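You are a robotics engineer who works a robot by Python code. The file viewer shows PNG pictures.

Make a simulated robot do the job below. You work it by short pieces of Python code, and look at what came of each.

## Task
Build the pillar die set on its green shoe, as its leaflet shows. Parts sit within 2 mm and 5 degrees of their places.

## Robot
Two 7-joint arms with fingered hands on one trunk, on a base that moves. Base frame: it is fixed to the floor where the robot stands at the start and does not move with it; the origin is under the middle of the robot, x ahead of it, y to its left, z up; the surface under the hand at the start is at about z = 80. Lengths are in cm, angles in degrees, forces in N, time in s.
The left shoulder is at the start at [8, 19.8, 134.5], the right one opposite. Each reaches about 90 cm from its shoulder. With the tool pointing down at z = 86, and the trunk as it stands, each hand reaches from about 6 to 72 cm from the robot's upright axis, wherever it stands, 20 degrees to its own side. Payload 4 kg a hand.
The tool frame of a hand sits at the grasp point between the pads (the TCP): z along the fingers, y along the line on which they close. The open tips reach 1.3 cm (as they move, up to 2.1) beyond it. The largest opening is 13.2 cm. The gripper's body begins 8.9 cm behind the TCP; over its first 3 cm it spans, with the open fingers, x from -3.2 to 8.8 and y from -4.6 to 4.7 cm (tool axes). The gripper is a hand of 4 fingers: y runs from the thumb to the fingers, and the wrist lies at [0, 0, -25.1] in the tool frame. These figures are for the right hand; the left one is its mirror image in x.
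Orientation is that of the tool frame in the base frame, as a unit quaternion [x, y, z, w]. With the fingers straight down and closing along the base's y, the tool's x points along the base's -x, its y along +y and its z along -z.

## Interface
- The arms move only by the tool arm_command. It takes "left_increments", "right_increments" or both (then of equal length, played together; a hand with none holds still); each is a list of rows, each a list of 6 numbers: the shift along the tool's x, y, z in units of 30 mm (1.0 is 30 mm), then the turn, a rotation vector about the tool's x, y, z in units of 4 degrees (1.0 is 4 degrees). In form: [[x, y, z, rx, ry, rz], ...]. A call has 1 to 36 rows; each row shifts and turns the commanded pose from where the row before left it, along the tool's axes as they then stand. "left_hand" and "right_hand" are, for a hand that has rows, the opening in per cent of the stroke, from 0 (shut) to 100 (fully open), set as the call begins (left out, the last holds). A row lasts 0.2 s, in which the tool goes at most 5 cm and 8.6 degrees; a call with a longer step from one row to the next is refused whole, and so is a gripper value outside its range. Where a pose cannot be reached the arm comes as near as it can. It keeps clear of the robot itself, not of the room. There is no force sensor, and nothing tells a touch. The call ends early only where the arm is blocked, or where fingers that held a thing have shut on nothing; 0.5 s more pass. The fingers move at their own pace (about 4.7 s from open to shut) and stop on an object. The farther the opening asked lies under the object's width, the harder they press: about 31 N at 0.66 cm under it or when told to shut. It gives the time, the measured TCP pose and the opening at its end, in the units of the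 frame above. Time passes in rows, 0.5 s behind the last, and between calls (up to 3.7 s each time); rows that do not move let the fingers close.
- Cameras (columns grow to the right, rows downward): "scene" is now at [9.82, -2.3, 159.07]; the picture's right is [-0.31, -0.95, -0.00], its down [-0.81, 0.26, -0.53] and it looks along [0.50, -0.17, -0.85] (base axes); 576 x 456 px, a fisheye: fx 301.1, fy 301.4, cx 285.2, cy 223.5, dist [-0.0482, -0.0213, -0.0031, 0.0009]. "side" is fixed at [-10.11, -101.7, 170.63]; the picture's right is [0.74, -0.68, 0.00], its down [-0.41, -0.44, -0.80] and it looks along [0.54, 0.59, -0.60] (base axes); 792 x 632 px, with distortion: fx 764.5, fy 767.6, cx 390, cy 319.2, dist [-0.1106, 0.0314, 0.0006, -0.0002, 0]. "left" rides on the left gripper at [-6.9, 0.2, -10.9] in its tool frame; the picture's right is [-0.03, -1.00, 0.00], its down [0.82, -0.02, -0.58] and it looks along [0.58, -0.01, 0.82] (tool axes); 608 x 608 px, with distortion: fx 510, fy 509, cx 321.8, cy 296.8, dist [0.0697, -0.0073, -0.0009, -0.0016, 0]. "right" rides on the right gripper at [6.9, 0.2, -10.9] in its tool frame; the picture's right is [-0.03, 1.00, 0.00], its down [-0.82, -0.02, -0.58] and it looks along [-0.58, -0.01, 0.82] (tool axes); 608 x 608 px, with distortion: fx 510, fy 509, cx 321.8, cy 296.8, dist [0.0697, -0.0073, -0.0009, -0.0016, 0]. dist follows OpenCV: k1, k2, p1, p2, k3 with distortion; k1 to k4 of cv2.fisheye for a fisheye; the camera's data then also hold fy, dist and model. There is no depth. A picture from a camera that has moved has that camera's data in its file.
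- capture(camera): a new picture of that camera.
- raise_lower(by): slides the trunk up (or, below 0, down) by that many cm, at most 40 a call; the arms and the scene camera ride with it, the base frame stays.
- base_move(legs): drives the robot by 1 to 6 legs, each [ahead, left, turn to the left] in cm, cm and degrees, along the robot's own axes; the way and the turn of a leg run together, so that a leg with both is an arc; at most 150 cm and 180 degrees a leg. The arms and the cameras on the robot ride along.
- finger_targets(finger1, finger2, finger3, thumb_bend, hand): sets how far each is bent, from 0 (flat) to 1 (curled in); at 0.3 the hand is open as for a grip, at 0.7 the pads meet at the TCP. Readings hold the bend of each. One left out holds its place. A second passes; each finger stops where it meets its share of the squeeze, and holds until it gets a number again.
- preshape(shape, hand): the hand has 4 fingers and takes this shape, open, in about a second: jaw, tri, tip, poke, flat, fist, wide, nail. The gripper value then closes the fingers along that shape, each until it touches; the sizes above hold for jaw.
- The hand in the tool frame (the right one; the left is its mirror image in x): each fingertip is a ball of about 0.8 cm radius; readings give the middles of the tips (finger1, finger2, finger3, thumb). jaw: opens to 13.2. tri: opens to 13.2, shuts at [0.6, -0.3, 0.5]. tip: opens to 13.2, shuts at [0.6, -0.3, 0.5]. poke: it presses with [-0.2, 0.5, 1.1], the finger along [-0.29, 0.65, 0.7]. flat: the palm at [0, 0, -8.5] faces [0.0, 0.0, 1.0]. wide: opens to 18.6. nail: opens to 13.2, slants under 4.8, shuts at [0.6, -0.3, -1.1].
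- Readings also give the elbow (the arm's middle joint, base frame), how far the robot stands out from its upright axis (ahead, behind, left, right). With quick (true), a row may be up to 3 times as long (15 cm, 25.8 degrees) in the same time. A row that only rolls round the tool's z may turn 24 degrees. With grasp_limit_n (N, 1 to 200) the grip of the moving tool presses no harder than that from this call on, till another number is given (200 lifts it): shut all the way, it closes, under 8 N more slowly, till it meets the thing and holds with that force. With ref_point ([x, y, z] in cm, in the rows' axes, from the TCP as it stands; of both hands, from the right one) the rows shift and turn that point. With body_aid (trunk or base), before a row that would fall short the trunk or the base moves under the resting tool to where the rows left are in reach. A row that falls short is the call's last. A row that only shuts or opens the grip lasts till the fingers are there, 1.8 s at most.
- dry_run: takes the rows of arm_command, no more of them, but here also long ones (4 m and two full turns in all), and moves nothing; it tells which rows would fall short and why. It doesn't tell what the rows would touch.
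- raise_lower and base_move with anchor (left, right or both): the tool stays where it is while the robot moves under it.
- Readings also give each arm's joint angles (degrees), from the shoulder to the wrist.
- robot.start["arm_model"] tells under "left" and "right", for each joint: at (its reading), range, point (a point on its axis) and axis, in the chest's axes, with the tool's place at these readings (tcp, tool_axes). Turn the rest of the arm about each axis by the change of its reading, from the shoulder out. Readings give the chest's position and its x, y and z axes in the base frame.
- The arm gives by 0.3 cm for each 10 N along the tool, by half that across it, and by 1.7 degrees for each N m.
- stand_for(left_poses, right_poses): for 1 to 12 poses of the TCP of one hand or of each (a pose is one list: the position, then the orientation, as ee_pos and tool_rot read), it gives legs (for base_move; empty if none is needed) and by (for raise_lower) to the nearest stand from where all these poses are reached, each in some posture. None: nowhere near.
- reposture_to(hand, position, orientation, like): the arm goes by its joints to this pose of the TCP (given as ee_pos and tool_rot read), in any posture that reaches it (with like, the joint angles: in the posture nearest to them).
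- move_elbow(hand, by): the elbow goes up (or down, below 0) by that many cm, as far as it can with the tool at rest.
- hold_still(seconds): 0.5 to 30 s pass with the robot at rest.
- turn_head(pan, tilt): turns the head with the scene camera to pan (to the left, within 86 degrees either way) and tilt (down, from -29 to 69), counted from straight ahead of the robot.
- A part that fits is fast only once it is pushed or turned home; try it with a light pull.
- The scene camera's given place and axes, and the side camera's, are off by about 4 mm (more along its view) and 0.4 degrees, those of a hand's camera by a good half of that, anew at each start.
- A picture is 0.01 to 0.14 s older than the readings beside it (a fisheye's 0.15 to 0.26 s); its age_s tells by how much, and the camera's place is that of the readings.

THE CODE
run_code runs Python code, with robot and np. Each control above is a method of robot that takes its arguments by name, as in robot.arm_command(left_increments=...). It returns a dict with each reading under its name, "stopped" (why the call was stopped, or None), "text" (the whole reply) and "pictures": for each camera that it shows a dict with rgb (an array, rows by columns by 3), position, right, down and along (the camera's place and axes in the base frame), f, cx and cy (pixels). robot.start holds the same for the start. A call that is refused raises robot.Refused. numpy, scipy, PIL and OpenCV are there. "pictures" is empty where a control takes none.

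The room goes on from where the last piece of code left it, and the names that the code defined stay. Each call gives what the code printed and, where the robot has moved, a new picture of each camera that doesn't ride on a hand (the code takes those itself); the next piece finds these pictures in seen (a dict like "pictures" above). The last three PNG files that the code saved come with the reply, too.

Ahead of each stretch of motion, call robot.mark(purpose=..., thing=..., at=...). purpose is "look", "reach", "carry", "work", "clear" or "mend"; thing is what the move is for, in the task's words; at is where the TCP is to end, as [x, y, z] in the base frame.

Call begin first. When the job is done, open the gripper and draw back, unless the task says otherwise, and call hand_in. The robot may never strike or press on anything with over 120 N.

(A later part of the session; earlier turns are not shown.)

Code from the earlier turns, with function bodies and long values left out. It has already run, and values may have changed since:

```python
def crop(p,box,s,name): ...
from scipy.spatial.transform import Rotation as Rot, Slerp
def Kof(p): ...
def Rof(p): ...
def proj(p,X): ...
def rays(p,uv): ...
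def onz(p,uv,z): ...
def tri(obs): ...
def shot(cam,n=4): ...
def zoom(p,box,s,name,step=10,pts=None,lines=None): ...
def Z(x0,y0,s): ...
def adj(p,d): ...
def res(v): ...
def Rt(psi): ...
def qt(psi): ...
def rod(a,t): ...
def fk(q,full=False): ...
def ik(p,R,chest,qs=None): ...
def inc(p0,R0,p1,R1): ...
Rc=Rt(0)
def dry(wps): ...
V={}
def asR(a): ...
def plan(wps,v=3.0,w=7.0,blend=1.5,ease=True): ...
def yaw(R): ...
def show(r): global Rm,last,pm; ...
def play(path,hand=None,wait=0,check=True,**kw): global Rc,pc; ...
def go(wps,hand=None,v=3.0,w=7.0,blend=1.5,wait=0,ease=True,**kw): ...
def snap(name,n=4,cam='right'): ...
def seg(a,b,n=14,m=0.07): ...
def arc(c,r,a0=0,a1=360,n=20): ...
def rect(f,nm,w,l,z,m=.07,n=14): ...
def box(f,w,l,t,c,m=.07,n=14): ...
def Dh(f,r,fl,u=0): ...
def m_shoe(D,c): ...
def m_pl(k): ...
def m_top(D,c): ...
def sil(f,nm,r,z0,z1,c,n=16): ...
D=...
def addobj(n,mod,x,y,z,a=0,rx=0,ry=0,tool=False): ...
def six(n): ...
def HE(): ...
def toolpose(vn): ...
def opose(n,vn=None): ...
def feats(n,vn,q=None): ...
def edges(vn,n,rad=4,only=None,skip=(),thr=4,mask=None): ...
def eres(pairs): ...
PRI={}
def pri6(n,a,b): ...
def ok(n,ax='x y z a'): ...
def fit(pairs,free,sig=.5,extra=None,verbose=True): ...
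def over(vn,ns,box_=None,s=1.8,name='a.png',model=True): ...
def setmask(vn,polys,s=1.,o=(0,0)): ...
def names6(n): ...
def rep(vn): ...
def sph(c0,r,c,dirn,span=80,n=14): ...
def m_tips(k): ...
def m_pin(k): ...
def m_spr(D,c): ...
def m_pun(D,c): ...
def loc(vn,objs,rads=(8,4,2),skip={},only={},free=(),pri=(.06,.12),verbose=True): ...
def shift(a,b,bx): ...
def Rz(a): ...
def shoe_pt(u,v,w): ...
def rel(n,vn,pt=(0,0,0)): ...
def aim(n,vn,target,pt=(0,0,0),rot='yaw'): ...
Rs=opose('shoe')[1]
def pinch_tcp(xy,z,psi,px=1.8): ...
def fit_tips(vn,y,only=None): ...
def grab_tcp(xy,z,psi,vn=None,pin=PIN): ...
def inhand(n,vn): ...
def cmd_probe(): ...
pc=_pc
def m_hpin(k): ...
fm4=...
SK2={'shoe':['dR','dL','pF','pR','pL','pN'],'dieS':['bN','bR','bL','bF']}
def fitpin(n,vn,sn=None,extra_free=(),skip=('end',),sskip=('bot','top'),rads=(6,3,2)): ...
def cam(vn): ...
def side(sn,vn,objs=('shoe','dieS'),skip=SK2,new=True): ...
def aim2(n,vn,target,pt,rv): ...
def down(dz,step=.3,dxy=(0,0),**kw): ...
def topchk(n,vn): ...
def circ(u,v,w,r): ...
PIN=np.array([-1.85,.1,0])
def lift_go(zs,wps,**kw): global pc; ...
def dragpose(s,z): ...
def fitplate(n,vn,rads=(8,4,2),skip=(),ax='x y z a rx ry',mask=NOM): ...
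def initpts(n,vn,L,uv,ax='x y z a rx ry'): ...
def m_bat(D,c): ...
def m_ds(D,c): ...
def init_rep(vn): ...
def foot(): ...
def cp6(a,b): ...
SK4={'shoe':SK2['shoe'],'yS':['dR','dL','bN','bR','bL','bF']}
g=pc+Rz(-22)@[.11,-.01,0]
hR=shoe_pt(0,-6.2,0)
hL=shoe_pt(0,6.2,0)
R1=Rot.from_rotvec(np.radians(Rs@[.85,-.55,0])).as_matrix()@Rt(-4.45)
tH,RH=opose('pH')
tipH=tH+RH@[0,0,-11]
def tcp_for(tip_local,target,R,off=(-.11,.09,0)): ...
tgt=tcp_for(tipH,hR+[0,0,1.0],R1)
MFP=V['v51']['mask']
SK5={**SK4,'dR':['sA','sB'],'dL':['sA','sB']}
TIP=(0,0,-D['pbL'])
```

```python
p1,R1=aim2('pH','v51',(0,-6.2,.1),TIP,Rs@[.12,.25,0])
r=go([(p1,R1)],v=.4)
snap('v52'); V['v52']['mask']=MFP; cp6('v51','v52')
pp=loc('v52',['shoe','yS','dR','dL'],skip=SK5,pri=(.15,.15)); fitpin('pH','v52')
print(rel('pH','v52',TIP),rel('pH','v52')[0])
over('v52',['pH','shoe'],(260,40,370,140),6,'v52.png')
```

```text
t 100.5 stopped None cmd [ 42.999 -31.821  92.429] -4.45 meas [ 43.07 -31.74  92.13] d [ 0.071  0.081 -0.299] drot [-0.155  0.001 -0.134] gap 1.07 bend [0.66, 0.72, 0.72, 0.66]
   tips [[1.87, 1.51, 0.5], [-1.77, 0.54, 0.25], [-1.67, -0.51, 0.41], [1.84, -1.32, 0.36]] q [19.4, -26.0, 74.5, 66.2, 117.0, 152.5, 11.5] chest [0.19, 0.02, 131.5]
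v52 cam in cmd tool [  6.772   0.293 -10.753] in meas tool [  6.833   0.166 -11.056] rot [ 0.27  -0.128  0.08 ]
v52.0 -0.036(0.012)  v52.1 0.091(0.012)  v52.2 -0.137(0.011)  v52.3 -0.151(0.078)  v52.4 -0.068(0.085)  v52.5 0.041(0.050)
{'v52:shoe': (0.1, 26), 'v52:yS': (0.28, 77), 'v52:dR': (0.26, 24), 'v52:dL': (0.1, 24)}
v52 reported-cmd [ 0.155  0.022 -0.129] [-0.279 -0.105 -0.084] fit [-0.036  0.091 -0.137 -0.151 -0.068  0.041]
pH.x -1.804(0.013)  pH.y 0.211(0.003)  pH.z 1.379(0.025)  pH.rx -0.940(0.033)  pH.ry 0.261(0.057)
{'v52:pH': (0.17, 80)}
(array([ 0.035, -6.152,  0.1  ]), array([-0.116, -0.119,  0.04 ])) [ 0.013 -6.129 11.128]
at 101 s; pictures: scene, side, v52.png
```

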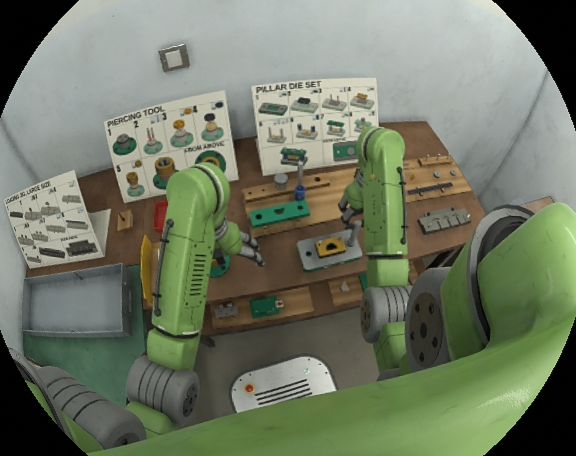

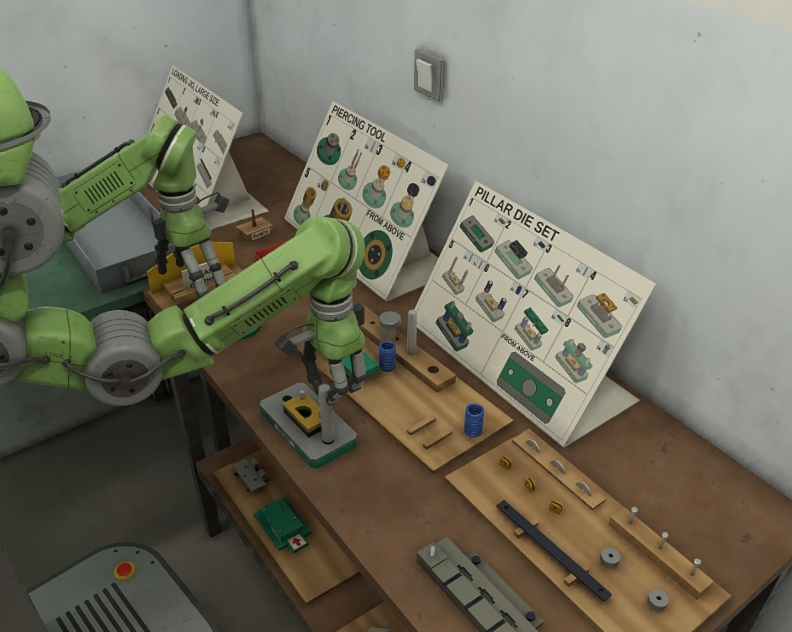

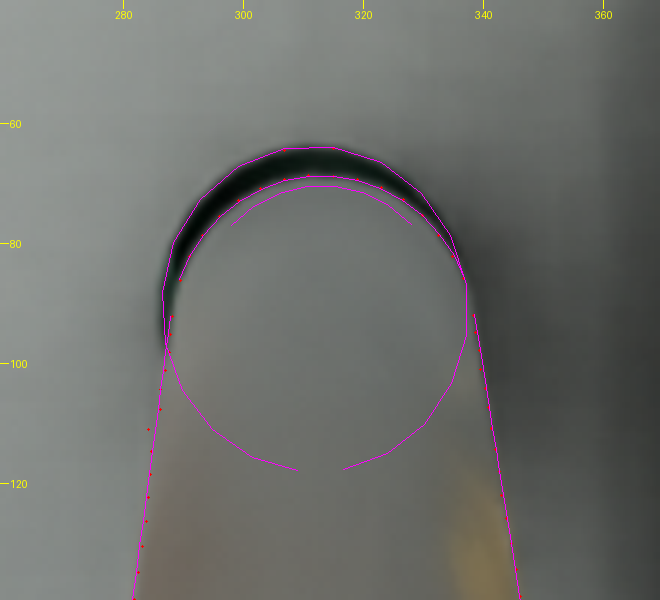

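```python
robot.mark(purpose='work',thing='thick pillar',at=[float(pc[0]),float(pc[1]),90.4])
r=down(2.1,.3,dxy=(-.025,-.05))
snap('v53'); V['v53']['mask']=MFP; init_rep('v53')
pp=loc('v53',['shoe','yS','dR','dL'],skip={**SK5,'shoe':SK5['shoe']+['hR']},pri=(.3,.2)); fitpin('pH','v53',skip=('end','bot'))
print(rel('pH','v53',TIP),rel('pH','v53')[0])
```

```text
t 102.2 stopped None cmd [ 42.97  -31.869  90.329] -4.45 meas [ 42.94 -31.78  90.29] d [-0.03   0.089 -0.039] drot [-0.155 -0.    -0.019] gap 1.07 bend [0.66, 0.72, 0.72, 0.66]
   tips [[1.87, 1.51, 0.5], [-1.77, 0.54, 0.25], [-1.67, -0.51, 0.41], [1.84, -1.32, 0.36]] q [19.6, -24.6, 68.9, 68.9, 120.1, 148.8, 14.5] chest [0.19, 0.03, 131.51]
v53 cam in cmd tool [  7.017   0.202 -10.796] in meas tool [  6.977   0.085 -10.838] rot [ 0.187 -0.128  0.115]
v53.0 -0.080(0.012)  v53.1 0.062(0.014)  v53.2 0.001(0.012)  v53.3 -0.001(0.110)  v53.4 -0.104(0.122)  v53.5 0.074(0.070)
{'v53:shoe': (0.11, 19), 'v53:yS': (0.26, 59), 'v53:dR': (0.34, 8), 'v53:dL': (0.36, 8)}
v53 reported-cmd [-0.096 -0.038 -0.089] [-0.196 -0.111 -0.118] fit [-0.08   0.062  0.001 -0.001 -0.104  0.074]
pH.x -1.814(0.013)  pH.y 0.210(0.003)  pH.z 1.397(0.024)  pH.rx -0.916(0.036)  pH.ry -0.443(0.151)
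{'v53:pH': (0.13, 64)}
(array([ 0.097, -6.206, -1.842]), array([ 0.062, -0.846,  0.067])) [-0.066 -6.218  9.184]
at 102 s; pictures: scene, side, v53.png
```

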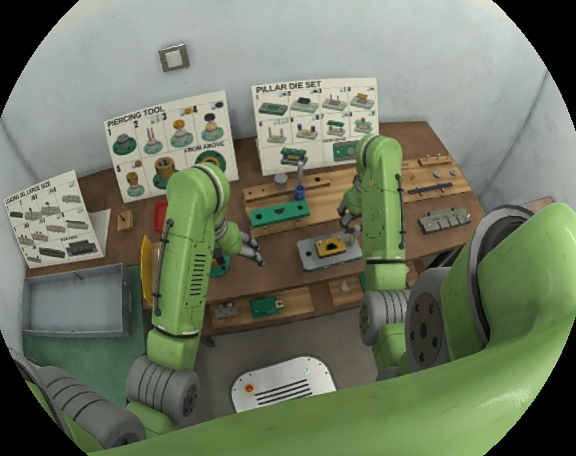

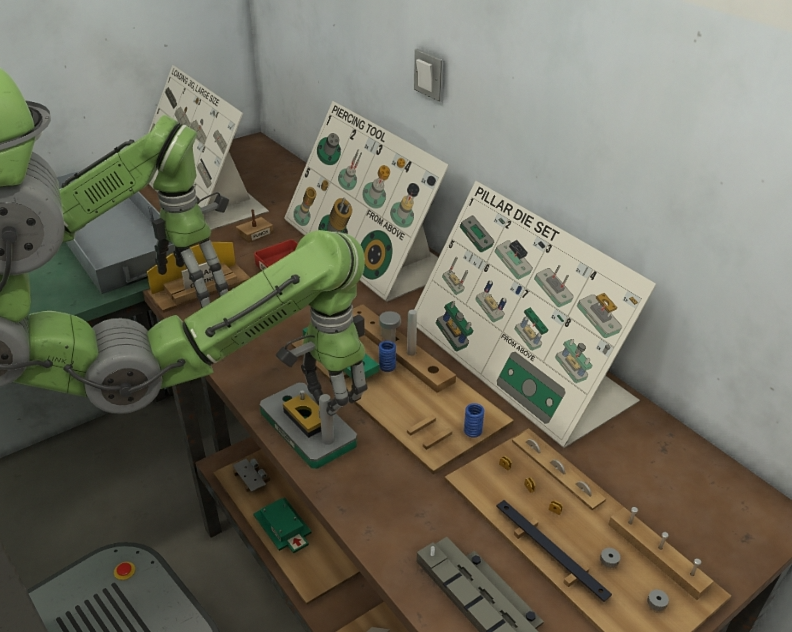

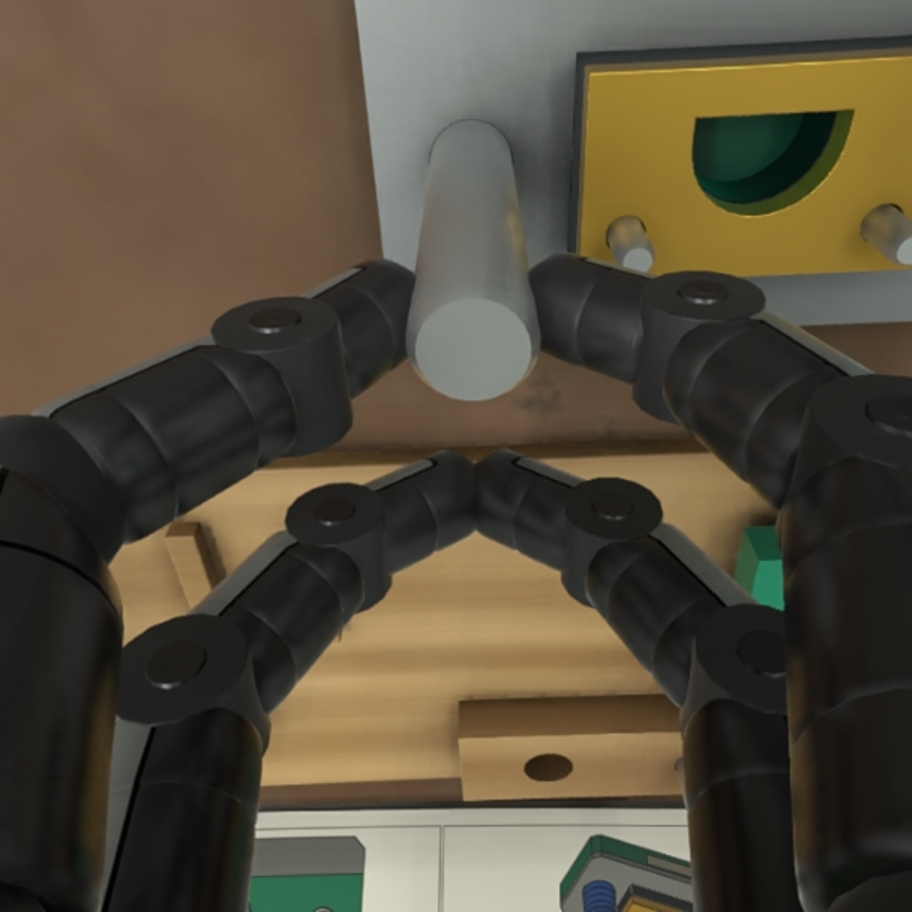

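```python
r=down(.3,.15)
snap('v54'); V['v54']['mask']=MFP; cp6('v53','v54'); D['v54.2']+=.2
pp=loc('v54',['shoe','yS','dR','dL'],skip={**SK5,'shoe':SK5['shoe']+['hR']},pri=(.3,.2)); fitpin('pH','v54',skip=('end','bot'))
print(rel('pH','v54')[0])
```

```text
t 102.9 stopped None cmd [ 42.97  -31.869  90.029] -4.45 meas [ 43.05 -31.84  90.23] d [0.08  0.029 0.201] drot [-0.155  0.002 -0.248] gap 1.07 bend [0.66, 0.72, 0.72, 0.66]
   tips [[1.79, 1.49, 0.41], [-1.77, 0.54, 0.25], [-1.67, -0.51, 0.41], [1.84, -1.32, 0.36]] q [19.6, -24.3, 68.6, 68.9, 120.2, 148.6, 14.6] chest [0.08, -0.14, 131.52]
v54 cam in cmd tool [  7.018   0.236 -11.046] in meas tool [  7.094   0.138 -10.848] rot [ 0.252 -0.105  0.121]
v54.0 -0.019(0.012)  v54.1 0.092(0.013)  v54.2 0.222(0.012)  v54.3 -0.072(0.108)  v54.4 -0.112(0.122)  v54.5 0.045(0.070)
{'v54:shoe': (0.12, 19), 'v54:yS': (0.24, 60), 'v54:dR': (0.33, 9), 'v54:dL': (0.34, 8)}
v54 reported-cmd [-0.101 -0.021  0.158] [-0.258 -0.083 -0.124] fit [-0.019  0.092  0.222 -0.072 -0.112  0.045]
pH.x -1.802(0.012)  pH.y 0.214(0.003)  pH.z 1.459(0.023)  pH.rx -1.054(0.037)  pH.ry 0.105(0.154)
{'v54:pH': (0.16, 64)}
[ 0.004 -6.177  9.166]
at 103 s; pictures: scene, side, v54.png
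```

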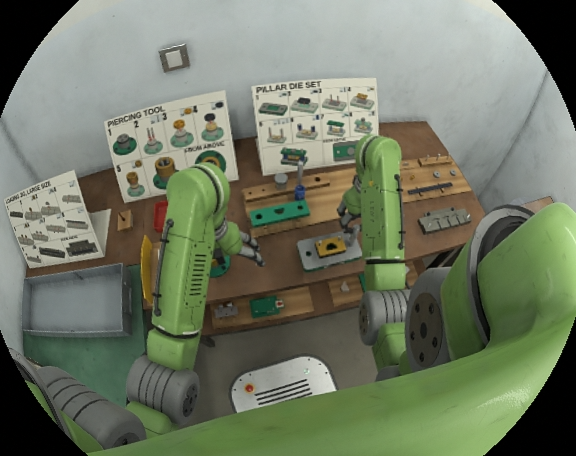

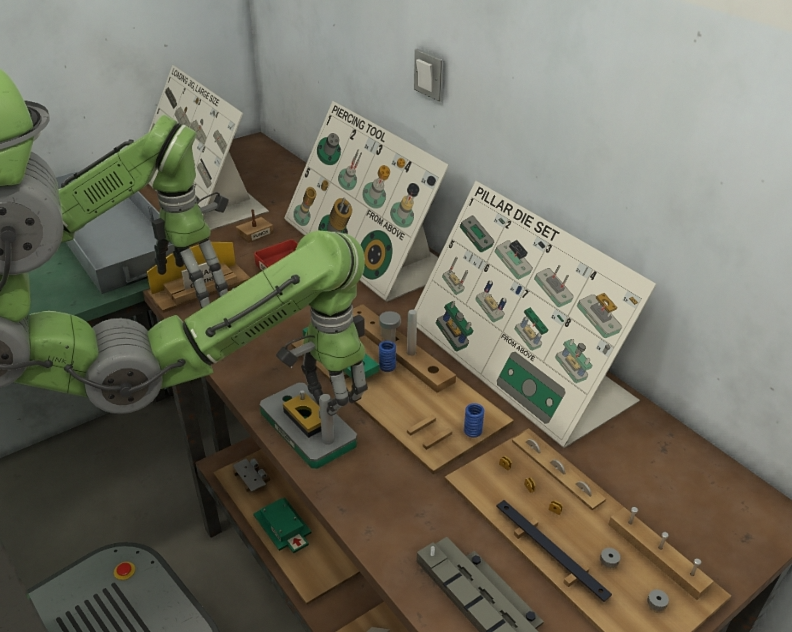

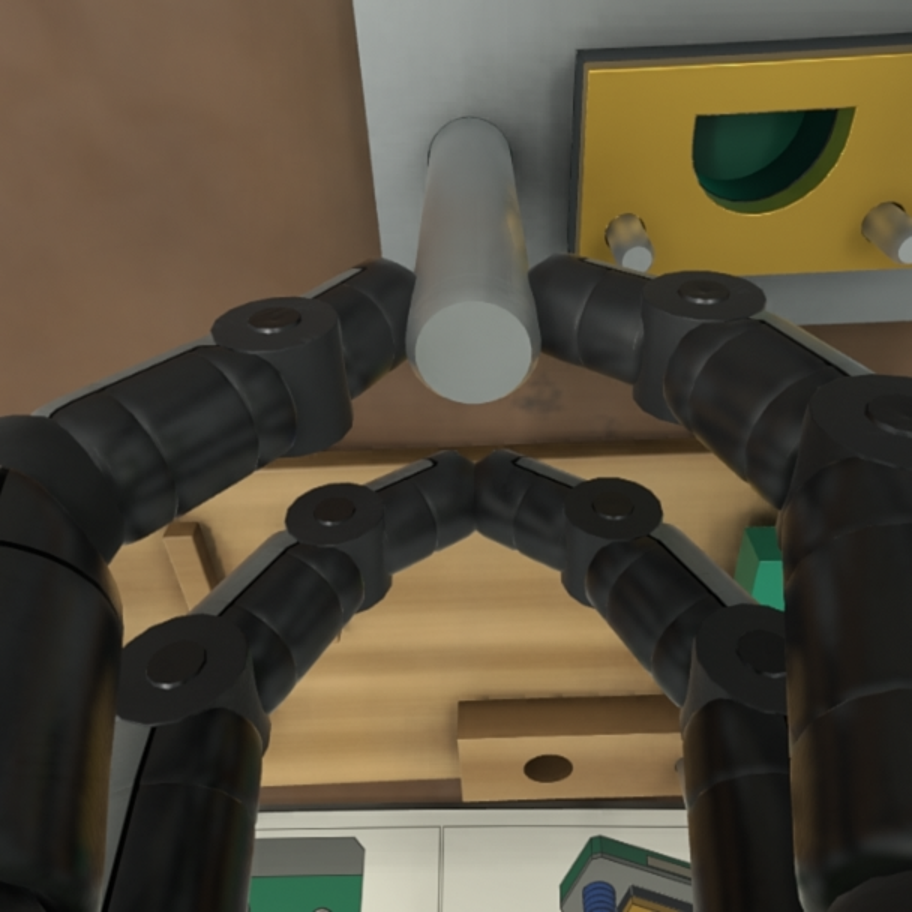

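```python
robot.mark(purpose='clear',thing='thick pillar',at=[43,-31.9,94.5])
r=play([(pc+[0,0,.25],Rc)],hand=24,wait=3)
g=grab_tcp(opose('ps')[0],91.1,-4.45,None,np.array([-1.85,.13,0]))-[-.02,.11,0]
robot.mark(purpose='reach',thing='thin pillar',at=[float(x) for x in g])
r=lift_go((.7,2.,3.4),[([47,-30.7,95.8],-4.45),(g+[-1.5,-.3,5.3],-4.45),(g+[0,0,3.0],-4.45)],v=2.8,wait=1)
snap('v55'); init_rep('v55')
pp=loc('v55',['ps','pun'],pri=(.1,.12),rads=(12,6,3,2),only={'pun':['top']}); print(inhand('ps','v55')[0])
over('v55',['pun','ps'],name='v55.png')
```

```text
t 104.1 stopped None cmd [ 42.97  -31.869  90.279] -4.45 meas [ 42.98 -31.85  90.13] d [ 0.01   0.019 -0.149] drot [-0.155  0.001 -0.134] gap 3.3 bend [0.6, 0.62, 0.62, 0.6]
   tips [[1.73, 2.47, 0.56], [-1.77, 2.25, 0.42], [-1.78, -2.13, 0.49], [1.83, -2.43, 0.53]] q [19.6, -24.4, 68.6, 68.9, 120.3, 148.6, 14.6] chest [0.21, -0.05, 131.56]
t 107.6 stopped None cmd [ 67.673 -25.372  94.1  ] -4.45 meas [ 67.73 -25.38  94.  ] d [ 0.057 -0.008 -0.1  ] drot [-0.106  0.234 -0.136] gap 3.32 bend [0.61, 0.6, 0.61, 0.6]
   tips [[1.89, 2.47, 0.51], [-1.79, 2.32, 0.51], [-1.85, -2.36, 0.48], [1.83, -2.43, 0.53]] q [5.3, 47.4, 18.6, 35.9, 134.3, 127.7, 43.7] chest [0.33, 0.07, 131.49]
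v55 cam in cmd tool [  6.947   0.173 -10.93 ] in meas tool [  7.048   0.137 -11.003] rot [0.208 0.31  0.121]
v55.0 -0.069(0.009)  v55.1 0.106(0.005)  v55.2 0.036(0.019)  v55.3 -0.103(0.052)  v55.4 0.016(0.093)  v55.5 -0.035(0.080)
{'v55:ps': (0.14, 56), 'v55:pun': (0.46, 30)}
v55 reported-cmd [-0.113 -0.072 -0.006] [-0.183  0.325 -0.121] fit [-0.069  0.106  0.036 -0.103  0.016 -0.035]
[-1.801  0.14  -1.784]
at 108 s; pictures: scene, side, v55.png
```

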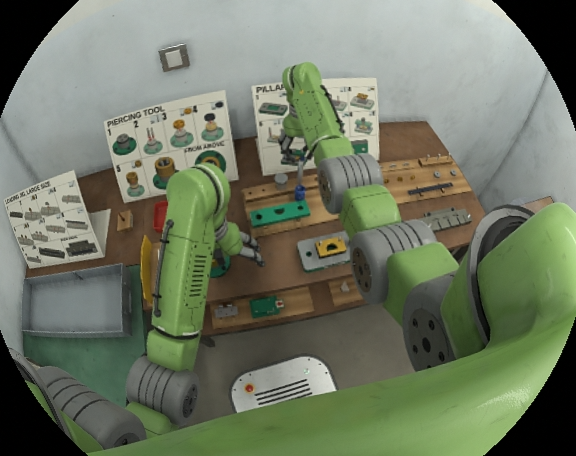

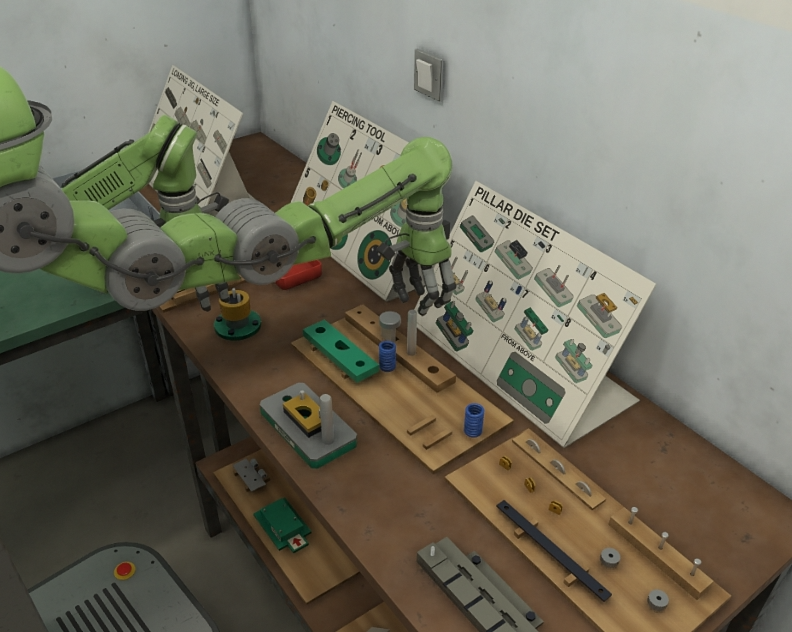

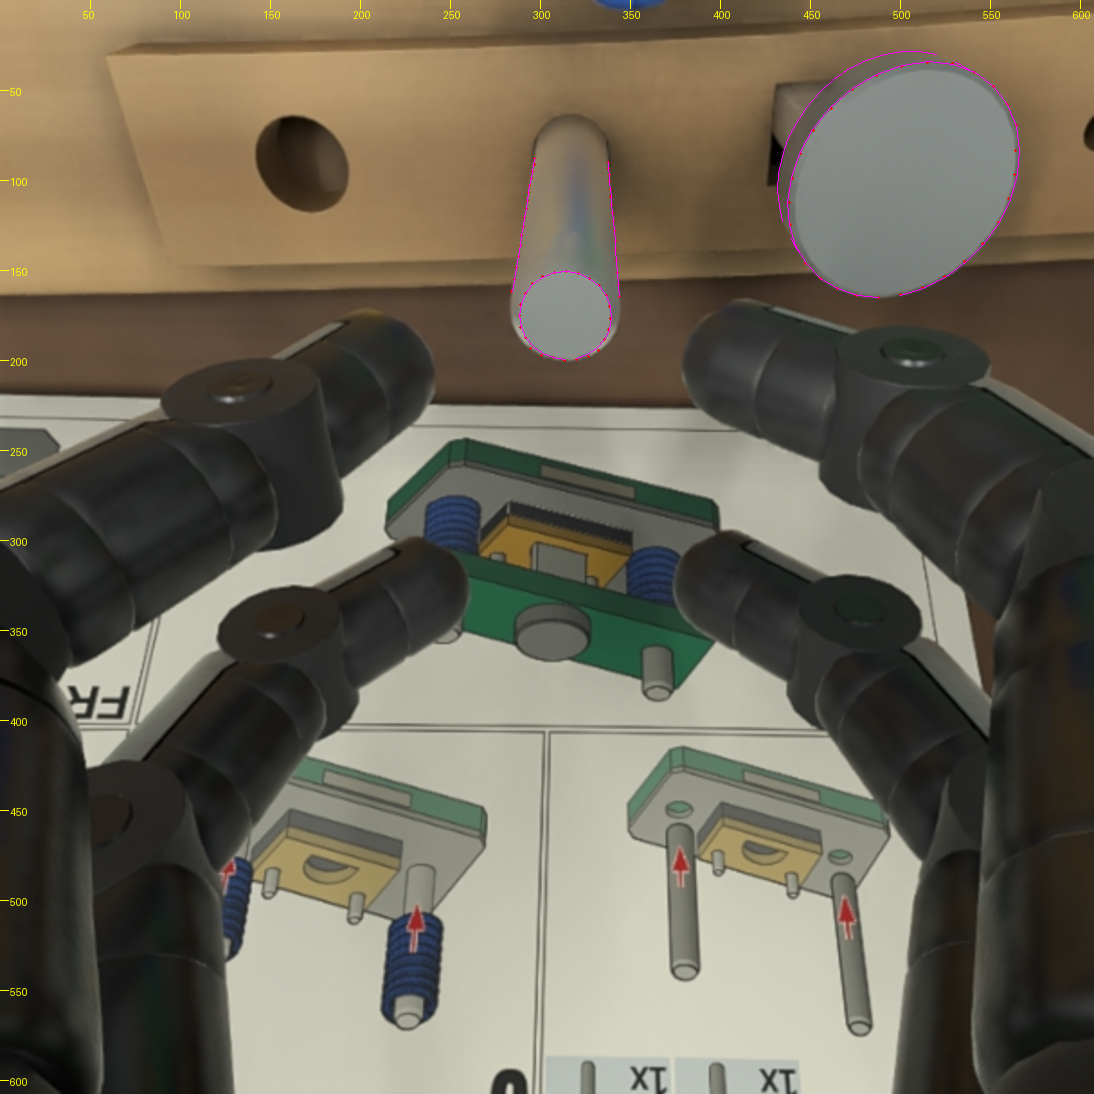

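```python
g=pc.copy(); g[2]=91.05
r=go([(g,-4.45)],v=1.1)
snap('v56'); cp6('v55','v56'); pp=loc('v56',['ps','pun'],pri=(.1,.12),rads=(12,6,3,2),only={'pun':['top']}); ih=inhand('ps','v56')[0]; print(ih)
```

```text
t 109.2 stopped None cmd [ 67.673 -25.372  91.05 ] -4.45 meas [ 67.82 -25.54  90.75] d [ 0.147 -0.168 -0.3  ] drot [-0.11   0.119 -0.136] gap 3.32 bend [0.61, 0.6, 0.61, 0.6]
   tips [[1.89, 2.47, 0.51], [-1.79, 2.32, 0.51], [-1.85, -2.36, 0.48], [1.83, -2.43, 0.53]] q [5.4, 48.2, 13.7, 35.9, 138.4, 121.1, 47.6] chest [0.33, 0.07, 131.49]
v56 cam in cmd tool [  6.771   0.107 -10.74 ] in meas tool [  6.953   0.224 -11.027] rot [0.193 0.119 0.142]
v56.0 -0.045(0.007)  v56.1 0.069(0.003)  v56.2 -0.129(0.015)  v56.3 -0.088(0.044)  v56.4 0.003(0.091)  v56.5 -0.024(0.073)
{'v56:ps': (0.13, 55), 'v56:pun': (0.39, 22)}
v56 reported-cmd [ 0.094 -0.155 -0.174] [-0.183  0.134 -0.142] fit [-0.045  0.069 -0.129 -0.088  0.003 -0.024]
[-1.828  0.17   1.431]
at 109 s; pictures: scene, side, v56.png
```

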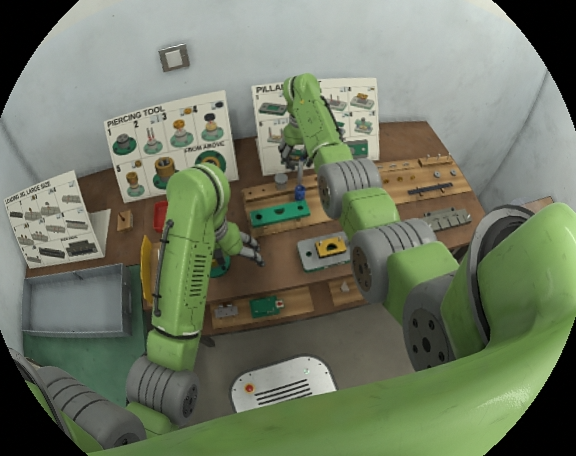

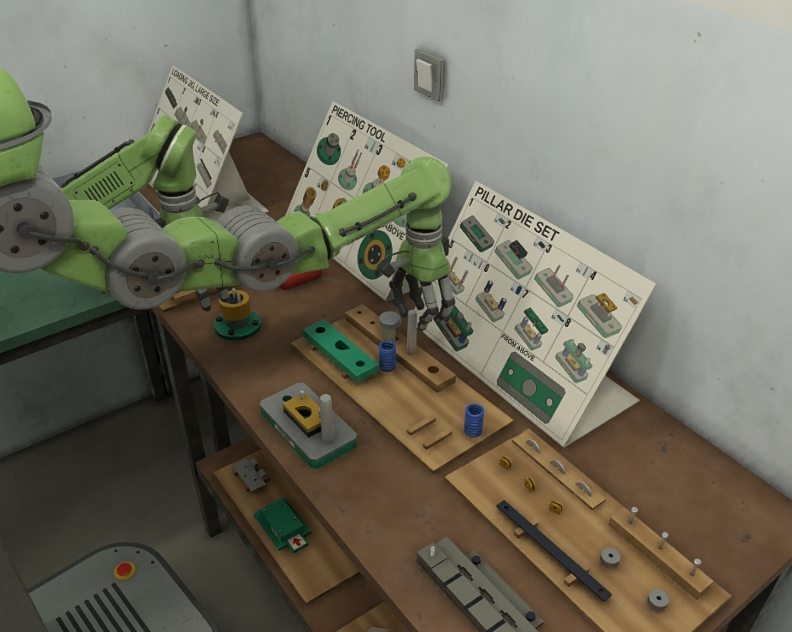

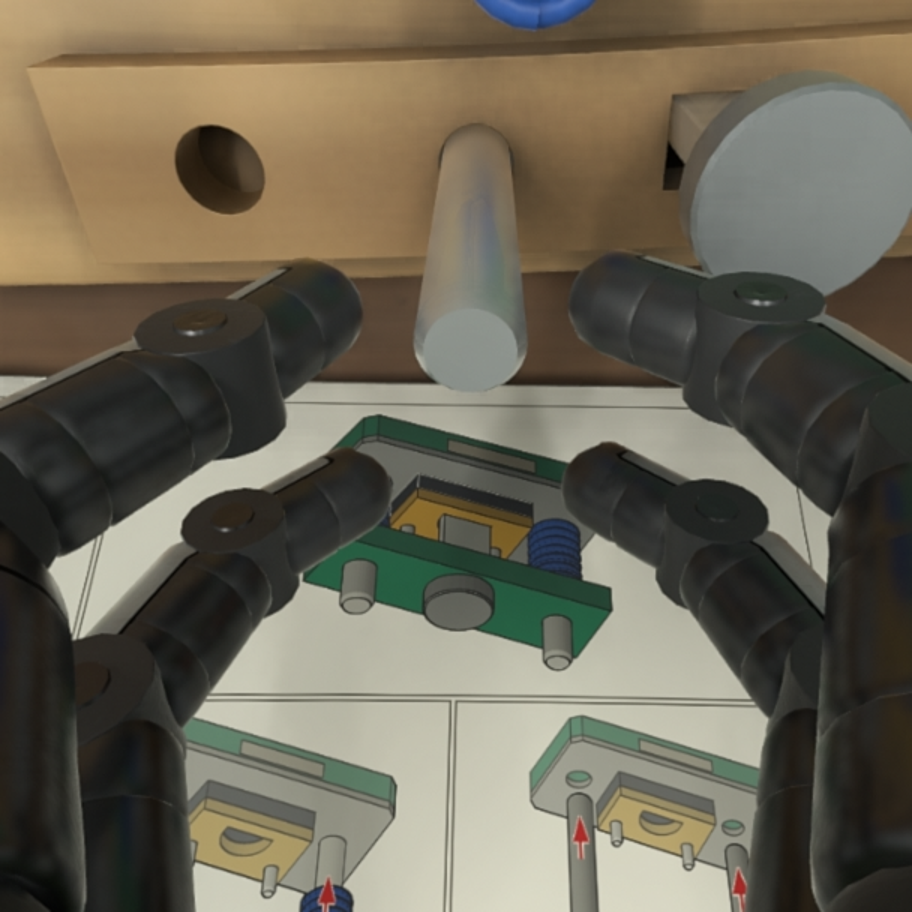

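```python
r=play([(pc+Rz(-4.45)@[0,.05,0],Rc)],hand=0,wait=7,grasp_limit_n=22)
robot.mark(purpose='carry',thing='thin pillar',at=[44.0,-19.4,90.3])
r=play([(pc+[0,0,z],Rc) for z in(.4,1.1,2.0,3.2,4.7,6.0,6.7)])
addobj('pH','hps',-1.83,.13,1.42,tool=True)
snap('v57'); fitpin('pH','v57',rads=(10,6,3,2)); over('v57',['pH'],name='v57.png')
```

```text
t 113.1 stopped None cmd [ 67.677 -25.322  91.05 ] -4.45 meas [ 67.66 -25.44  91.04] d [-0.017 -0.118 -0.01 ] drot [-0.11   0.119 -0.136] gap 0.76 bend [0.67, 0.71, 0.72, 0.67]
   tips [[1.79, 1.28, 0.51], [-1.79, 0.49, 0.36], [-1.85, -0.4, 0.4], [1.77, -1.19, 0.41]] q [5.3, 47.8, 14.2, 36.3, 138.1, 121.5, 47.5] chest [0.37, 0.06, 131.48]
t 114.9 stopped None cmd [ 67.677 -25.322  97.75 ] -4.45 meas [ 67.71 -25.46  97.75] d [ 0.033 -0.138  0.   ] drot [-0.11   0.119 -0.136] gap 0.76 bend [0.67, 0.71, 0.72, 0.67]
   tips [[1.79, 1.28, 0.51], [-1.79, 0.49, 0.36], [-1.85, -0.4, 0.4], [1.77, -1.19, 0.41]] q [5.4, 47.1, 23.7, 35.5, 129.6, 134.8, 38.9] chest [0.35, 0.06, 131.48]
v57 cam in cmd tool [  6.913   0.076 -10.96 ] in meas tool [  6.979   0.172 -10.947] rot [ 0.101 -0.007  0.18 ]
pH.x -1.911(0.015)  pH.y 0.164(0.003)  pH.z 1.420(0.029)  pH.rx 0.217(0.032)  pH.ry -0.226(0.061)
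{'v57:pH': (0.11, 80)}
at 115 s; pictures: scene, side, v57.png
```

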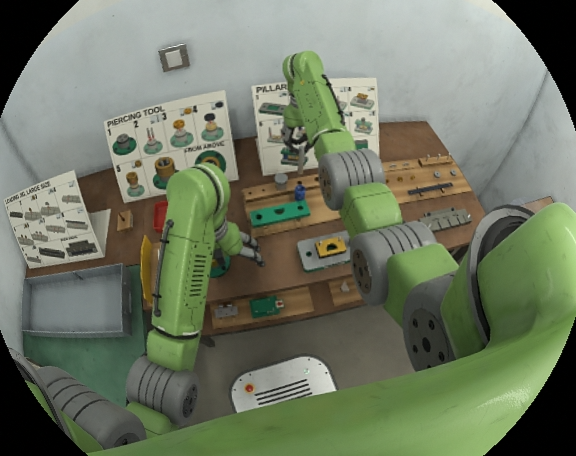

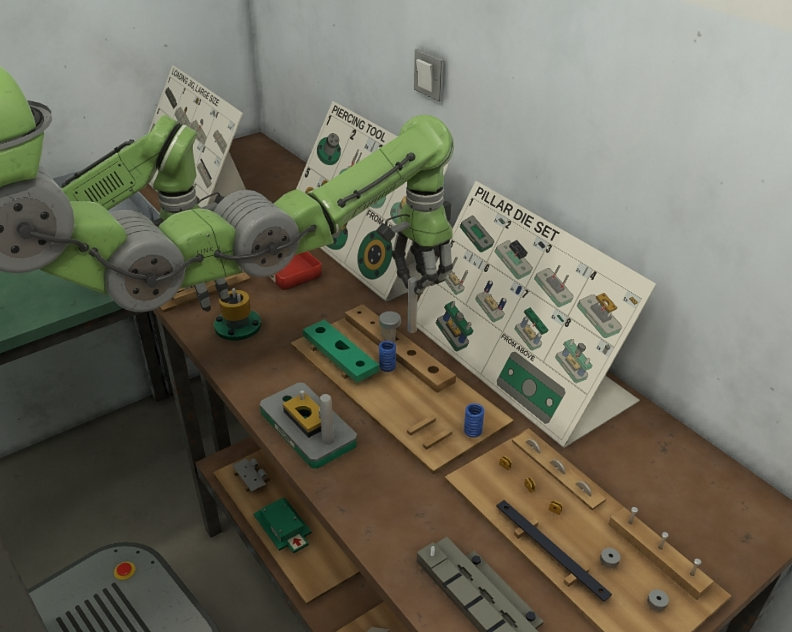

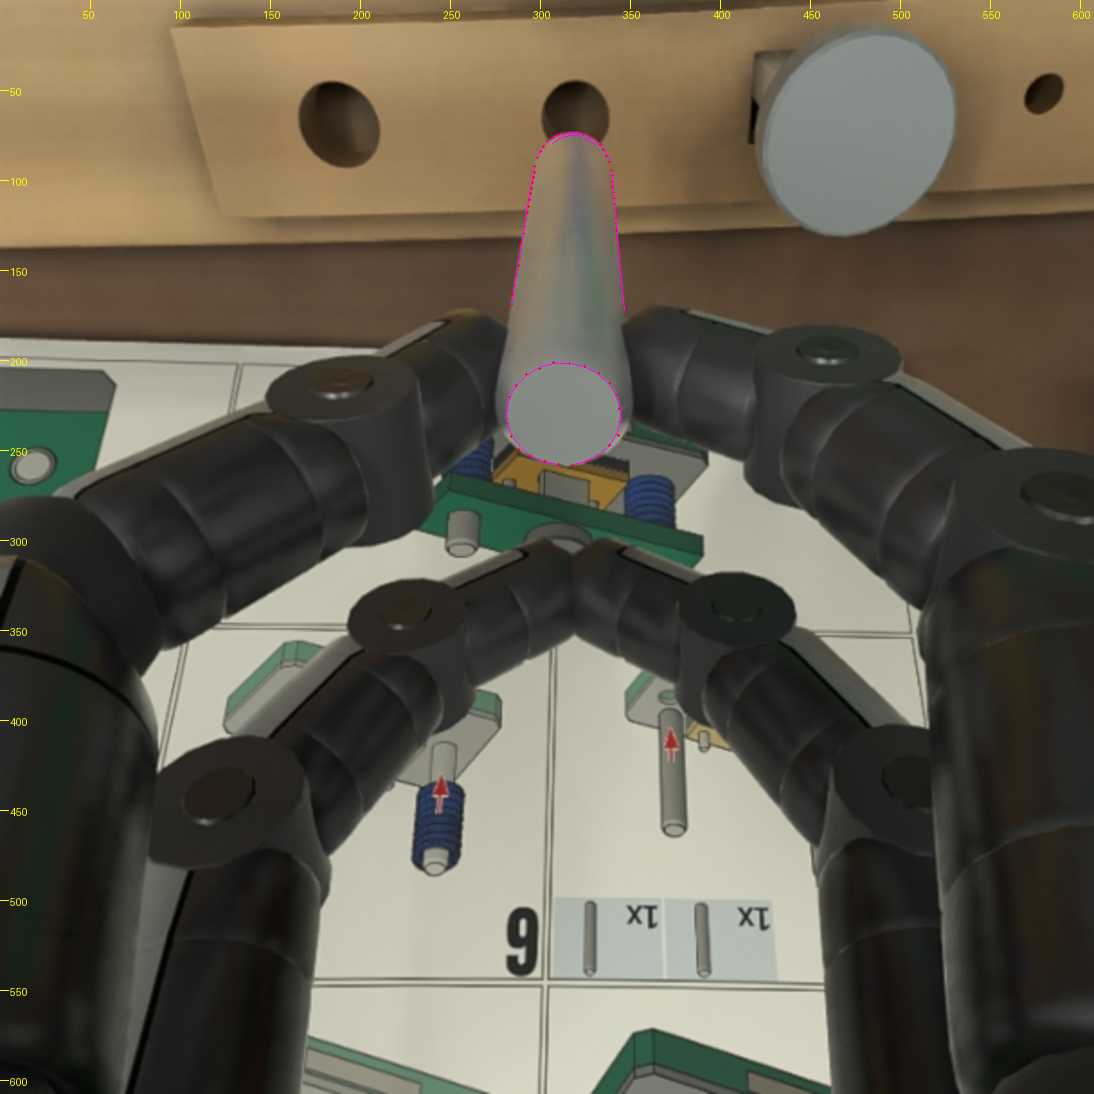

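```python
R1=Rot.from_rotvec(np.radians(Rs@[-.1,.15,0])).as_matrix()@Rt(-4.45)
tH,RH=opose('pH'); tipH=tH+RH@[0,0,-11]
tgt=tcp_for(tipH,hL+[0,0,.8],R1,off=(-.1,.11,-.08))
r=go([([57,-21.8,97.8],-4.45),(tgt+[1,0,2],R1),(tgt,R1)],v=2.3,wait=1)
snap('v58'); V['v58']['mask']=MFP; init_rep('v58')
SK6={**SK5,'shoe':SK5['shoe']+['hR']}
pp=loc('v58',['shoe','yS'],skip=SK6,pri=(.15,.15))
fitpin('pH','v58'); TIP=(0,0,-11.)
print(rel('pH','v58',TIP))
over('v58',['pH','shoe','yS'],(0,0,458,300),2.6,'v58.png')
```

```text
t 118.5 stopped None cmd [ 44.087 -19.552  92.988] -4.45 meas [ 44.11 -19.65  92.86] d [ 0.023 -0.098 -0.128] drot [-0.018  0.076 -0.136] gap 0.76 bend [0.67, 0.71, 0.72, 0.67]
   tips [[1.79, 1.28, 0.51], [-1.79, 0.49, 0.36], [-1.85, -0.4, 0.4], [1.77, -1.19, 0.41]] q [-0.4, -25.8, 71.7, 71.5, 108.5, 160.9, 23.5] chest [0.14, -0.06, 131.48]
v58 cam in cmd tool [  6.9     0.161 -10.754] in meas tool [  6.945   0.235 -10.873] rot [ 0.114 -0.153  0.133]
v58.0 -0.110(0.017)  v58.1 0.053(0.015)  v58.2 -0.098(0.014)  v58.3 -0.084(0.088)  v58.4 -0.076(0.110)  v58.5 -0.079(0.071)
{'v58:shoe': (0.07, 23), 'v58:yS': (0.27, 85)}
v58 reported-cmd [ 0.022 -0.079 -0.127] [-0.126 -0.144 -0.132] fit [-0.11   0.053 -0.098 -0.084 -0.076 -0.079]
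pH.x -1.904(0.015)  pH.y 0.159(0.003)  pH.z 1.403(0.029)  pH.rx 0.324(0.033)  pH.ry -0.232(0.061)
{'v58:pH': (0.14, 79)}
(array([0.016, 6.148, 0.762]), array([ 0.146, -0.165, -0.078]))
at 119 s; pictures: scene, side, v58.png
```

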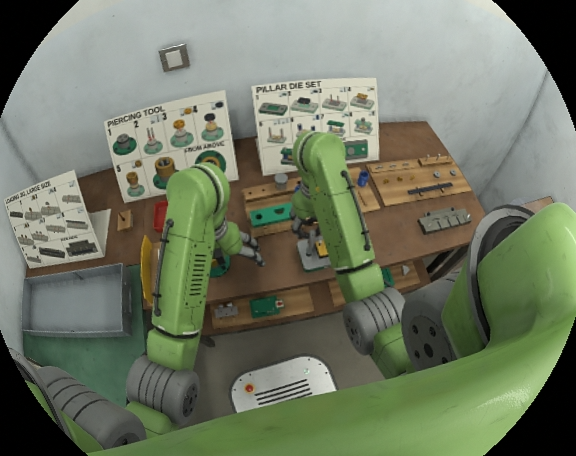

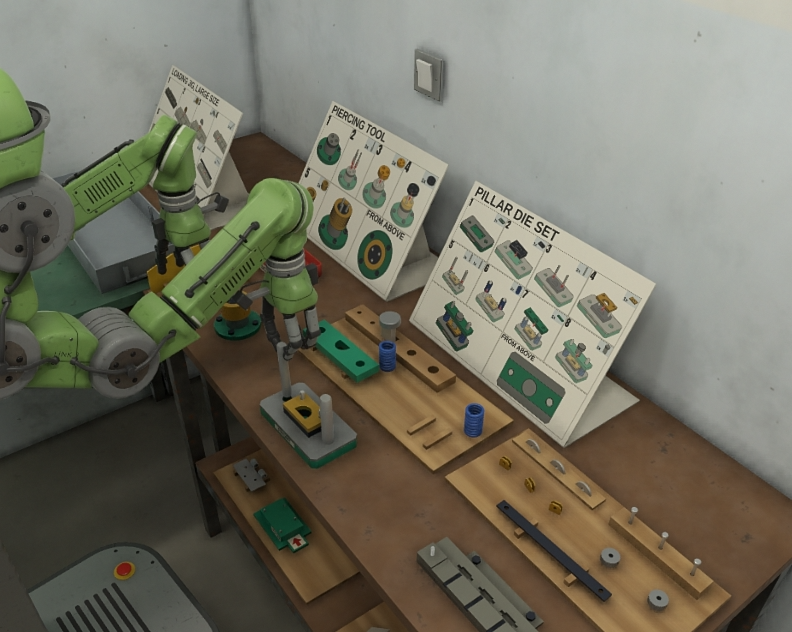

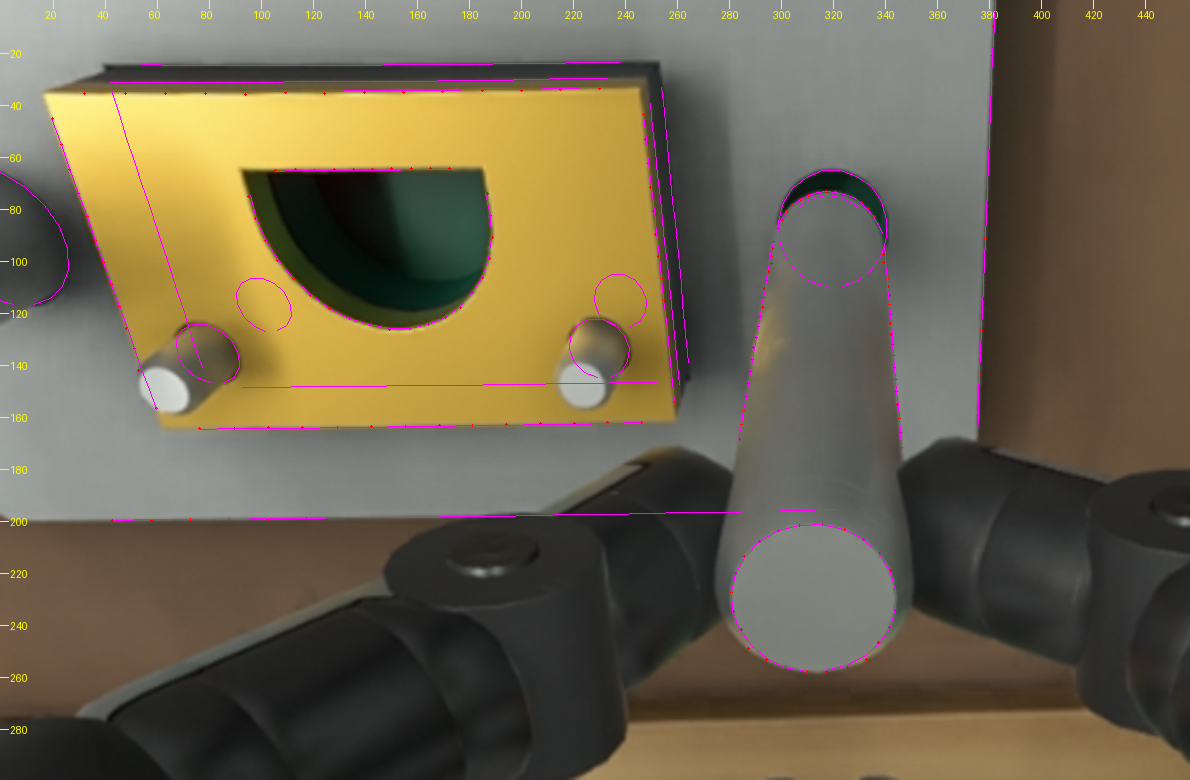

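```python
robot.mark(purpose='work',thing='thin pillar',at=[float(pc[0]),float(pc[1]),90.2])
r=down(1.4,.3,dxy=(-.01,.04))
snap('v59'); V['v59']['mask']=MFP; cp6('v58','v59')
pp=loc('v59',['shoe','yS'],skip={**SK6,'shoe':SK6['shoe']+['hL']},pri=(.3,.15),rads=(12,6,3,2)); fitpin('pH','v59',skip=('end','bot'))
tp=rel('pH','v59')[0]; print(tp)
if tp[2]<10.5:
    r=down(tp[2]-9.18+.3,.3)
    snap('v60'); V['v60']['mask']=MFP; cp6('v59','v60'); D['v60.2']+=.25
    pp=loc('v60',['shoe','yS'],skip={**SK6,'shoe':SK6['shoe']+['hL']},pri=(.3,.15),rads=(12,6,3,2)); fitpin('pH','v60',skip=('end','bot'))
    print(rel('pH','v60')[0])
```

```text
t 119.9 stopped None cmd [ 44.081 -19.512  91.588] -4.45 meas [ 44.13 -19.5   91.53] d [ 0.049  0.012 -0.058] drot [-0.018  0.076 -0.136] gap 0.76 bend [0.67, 0.71, 0.72, 0.67]
   tips [[1.79, 1.28, 0.51], [-1.79, 0.49, 0.36], [-1.85, -0.4, 0.4], [1.77, -1.19, 0.41]] q [-0.5, -27.1, 71.8, 69.6, 116.7, 151.6, 31.8] chest [0.24, -0.14, 131.92]
v59 cam in cmd tool [  6.839   0.104 -10.924] in meas tool [  6.902   0.068 -10.973] rot [ 0.029 -0.084  0.046]
v59.0 -0.065(0.014)  v59.1 0.031(0.013)  v59.2 -0.072(0.013)  v59.3 -0.098(0.086)  v59.4 -0.104(0.109)  v59.5 -0.059(0.074)
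{'v59:shoe': (0.07, 23), 'v59:yS': (0.31, 80)}
v59 reported-cmd [ 0.068 -0.112  0.034] [-0.036 -0.081 -0.045] fit [-0.065  0.031 -0.072 -0.098 -0.104 -0.059]
pH.x -1.904(0.016)  pH.y 0.157(0.003)  pH.z 1.420(0.032)  pH.rx 0.394(0.038)  pH.ry -0.337(0.176)
{'v59:pH': (0.15, 63)}
[ 0.021  6.139 10.404]
t 121.6 stopped None cmd [ 44.081 -19.512  90.064] -4.45 meas [ 44.23 -19.52  90.17] d [ 0.149 -0.008  0.106] drot [-0.018  0.076 -0.136] gap 0.76 bend [0.67, 0.71, 0.72, 0.67]
   tips [[1.84, 1.3, 0.33], [-1.79, 0.49, 0.36], [-1.85, -0.4, 0.4], [1.77, -1.19, 0.41]] q [-0.5, -25.7, 67.7, 71.1, 118.9, 149.0, 34.0] chest [0.11, -0.14, 131.99]
v60 cam in cmd tool [  6.859   0.223 -11.029] in meas tool [  7.023   0.199 -10.913] rot [ 0.133 -0.055  0.146]
v60.0 -0.074(0.012)  v60.1 0.088(0.012)  v60.2 0.130(0.013)  v60.3 -0.130(0.089)  v60.4 -0.070(0.119)  v60.5 0.000(0.077)
{'v60:shoe': (0.08, 21), 'v60:yS': (0.27, 65)}
v60 reported-cmd [ 0.05  -0.024  0.136] [-0.138 -0.044 -0.145] fit [-0.074  0.088  0.13  -0.13  -0.07   0.   ]
pH.x -1.905(0.016)  pH.y 0.167(0.003)  pH.z 1.461(0.030)  pH.rx 0.100(0.038)  pH.ry -0.352(0.179)
{'v60:pH': (0.15, 63)}
[0.008 6.205 9.125]
at 122 s; pictures: scene, side, v59.png, v60.png
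```

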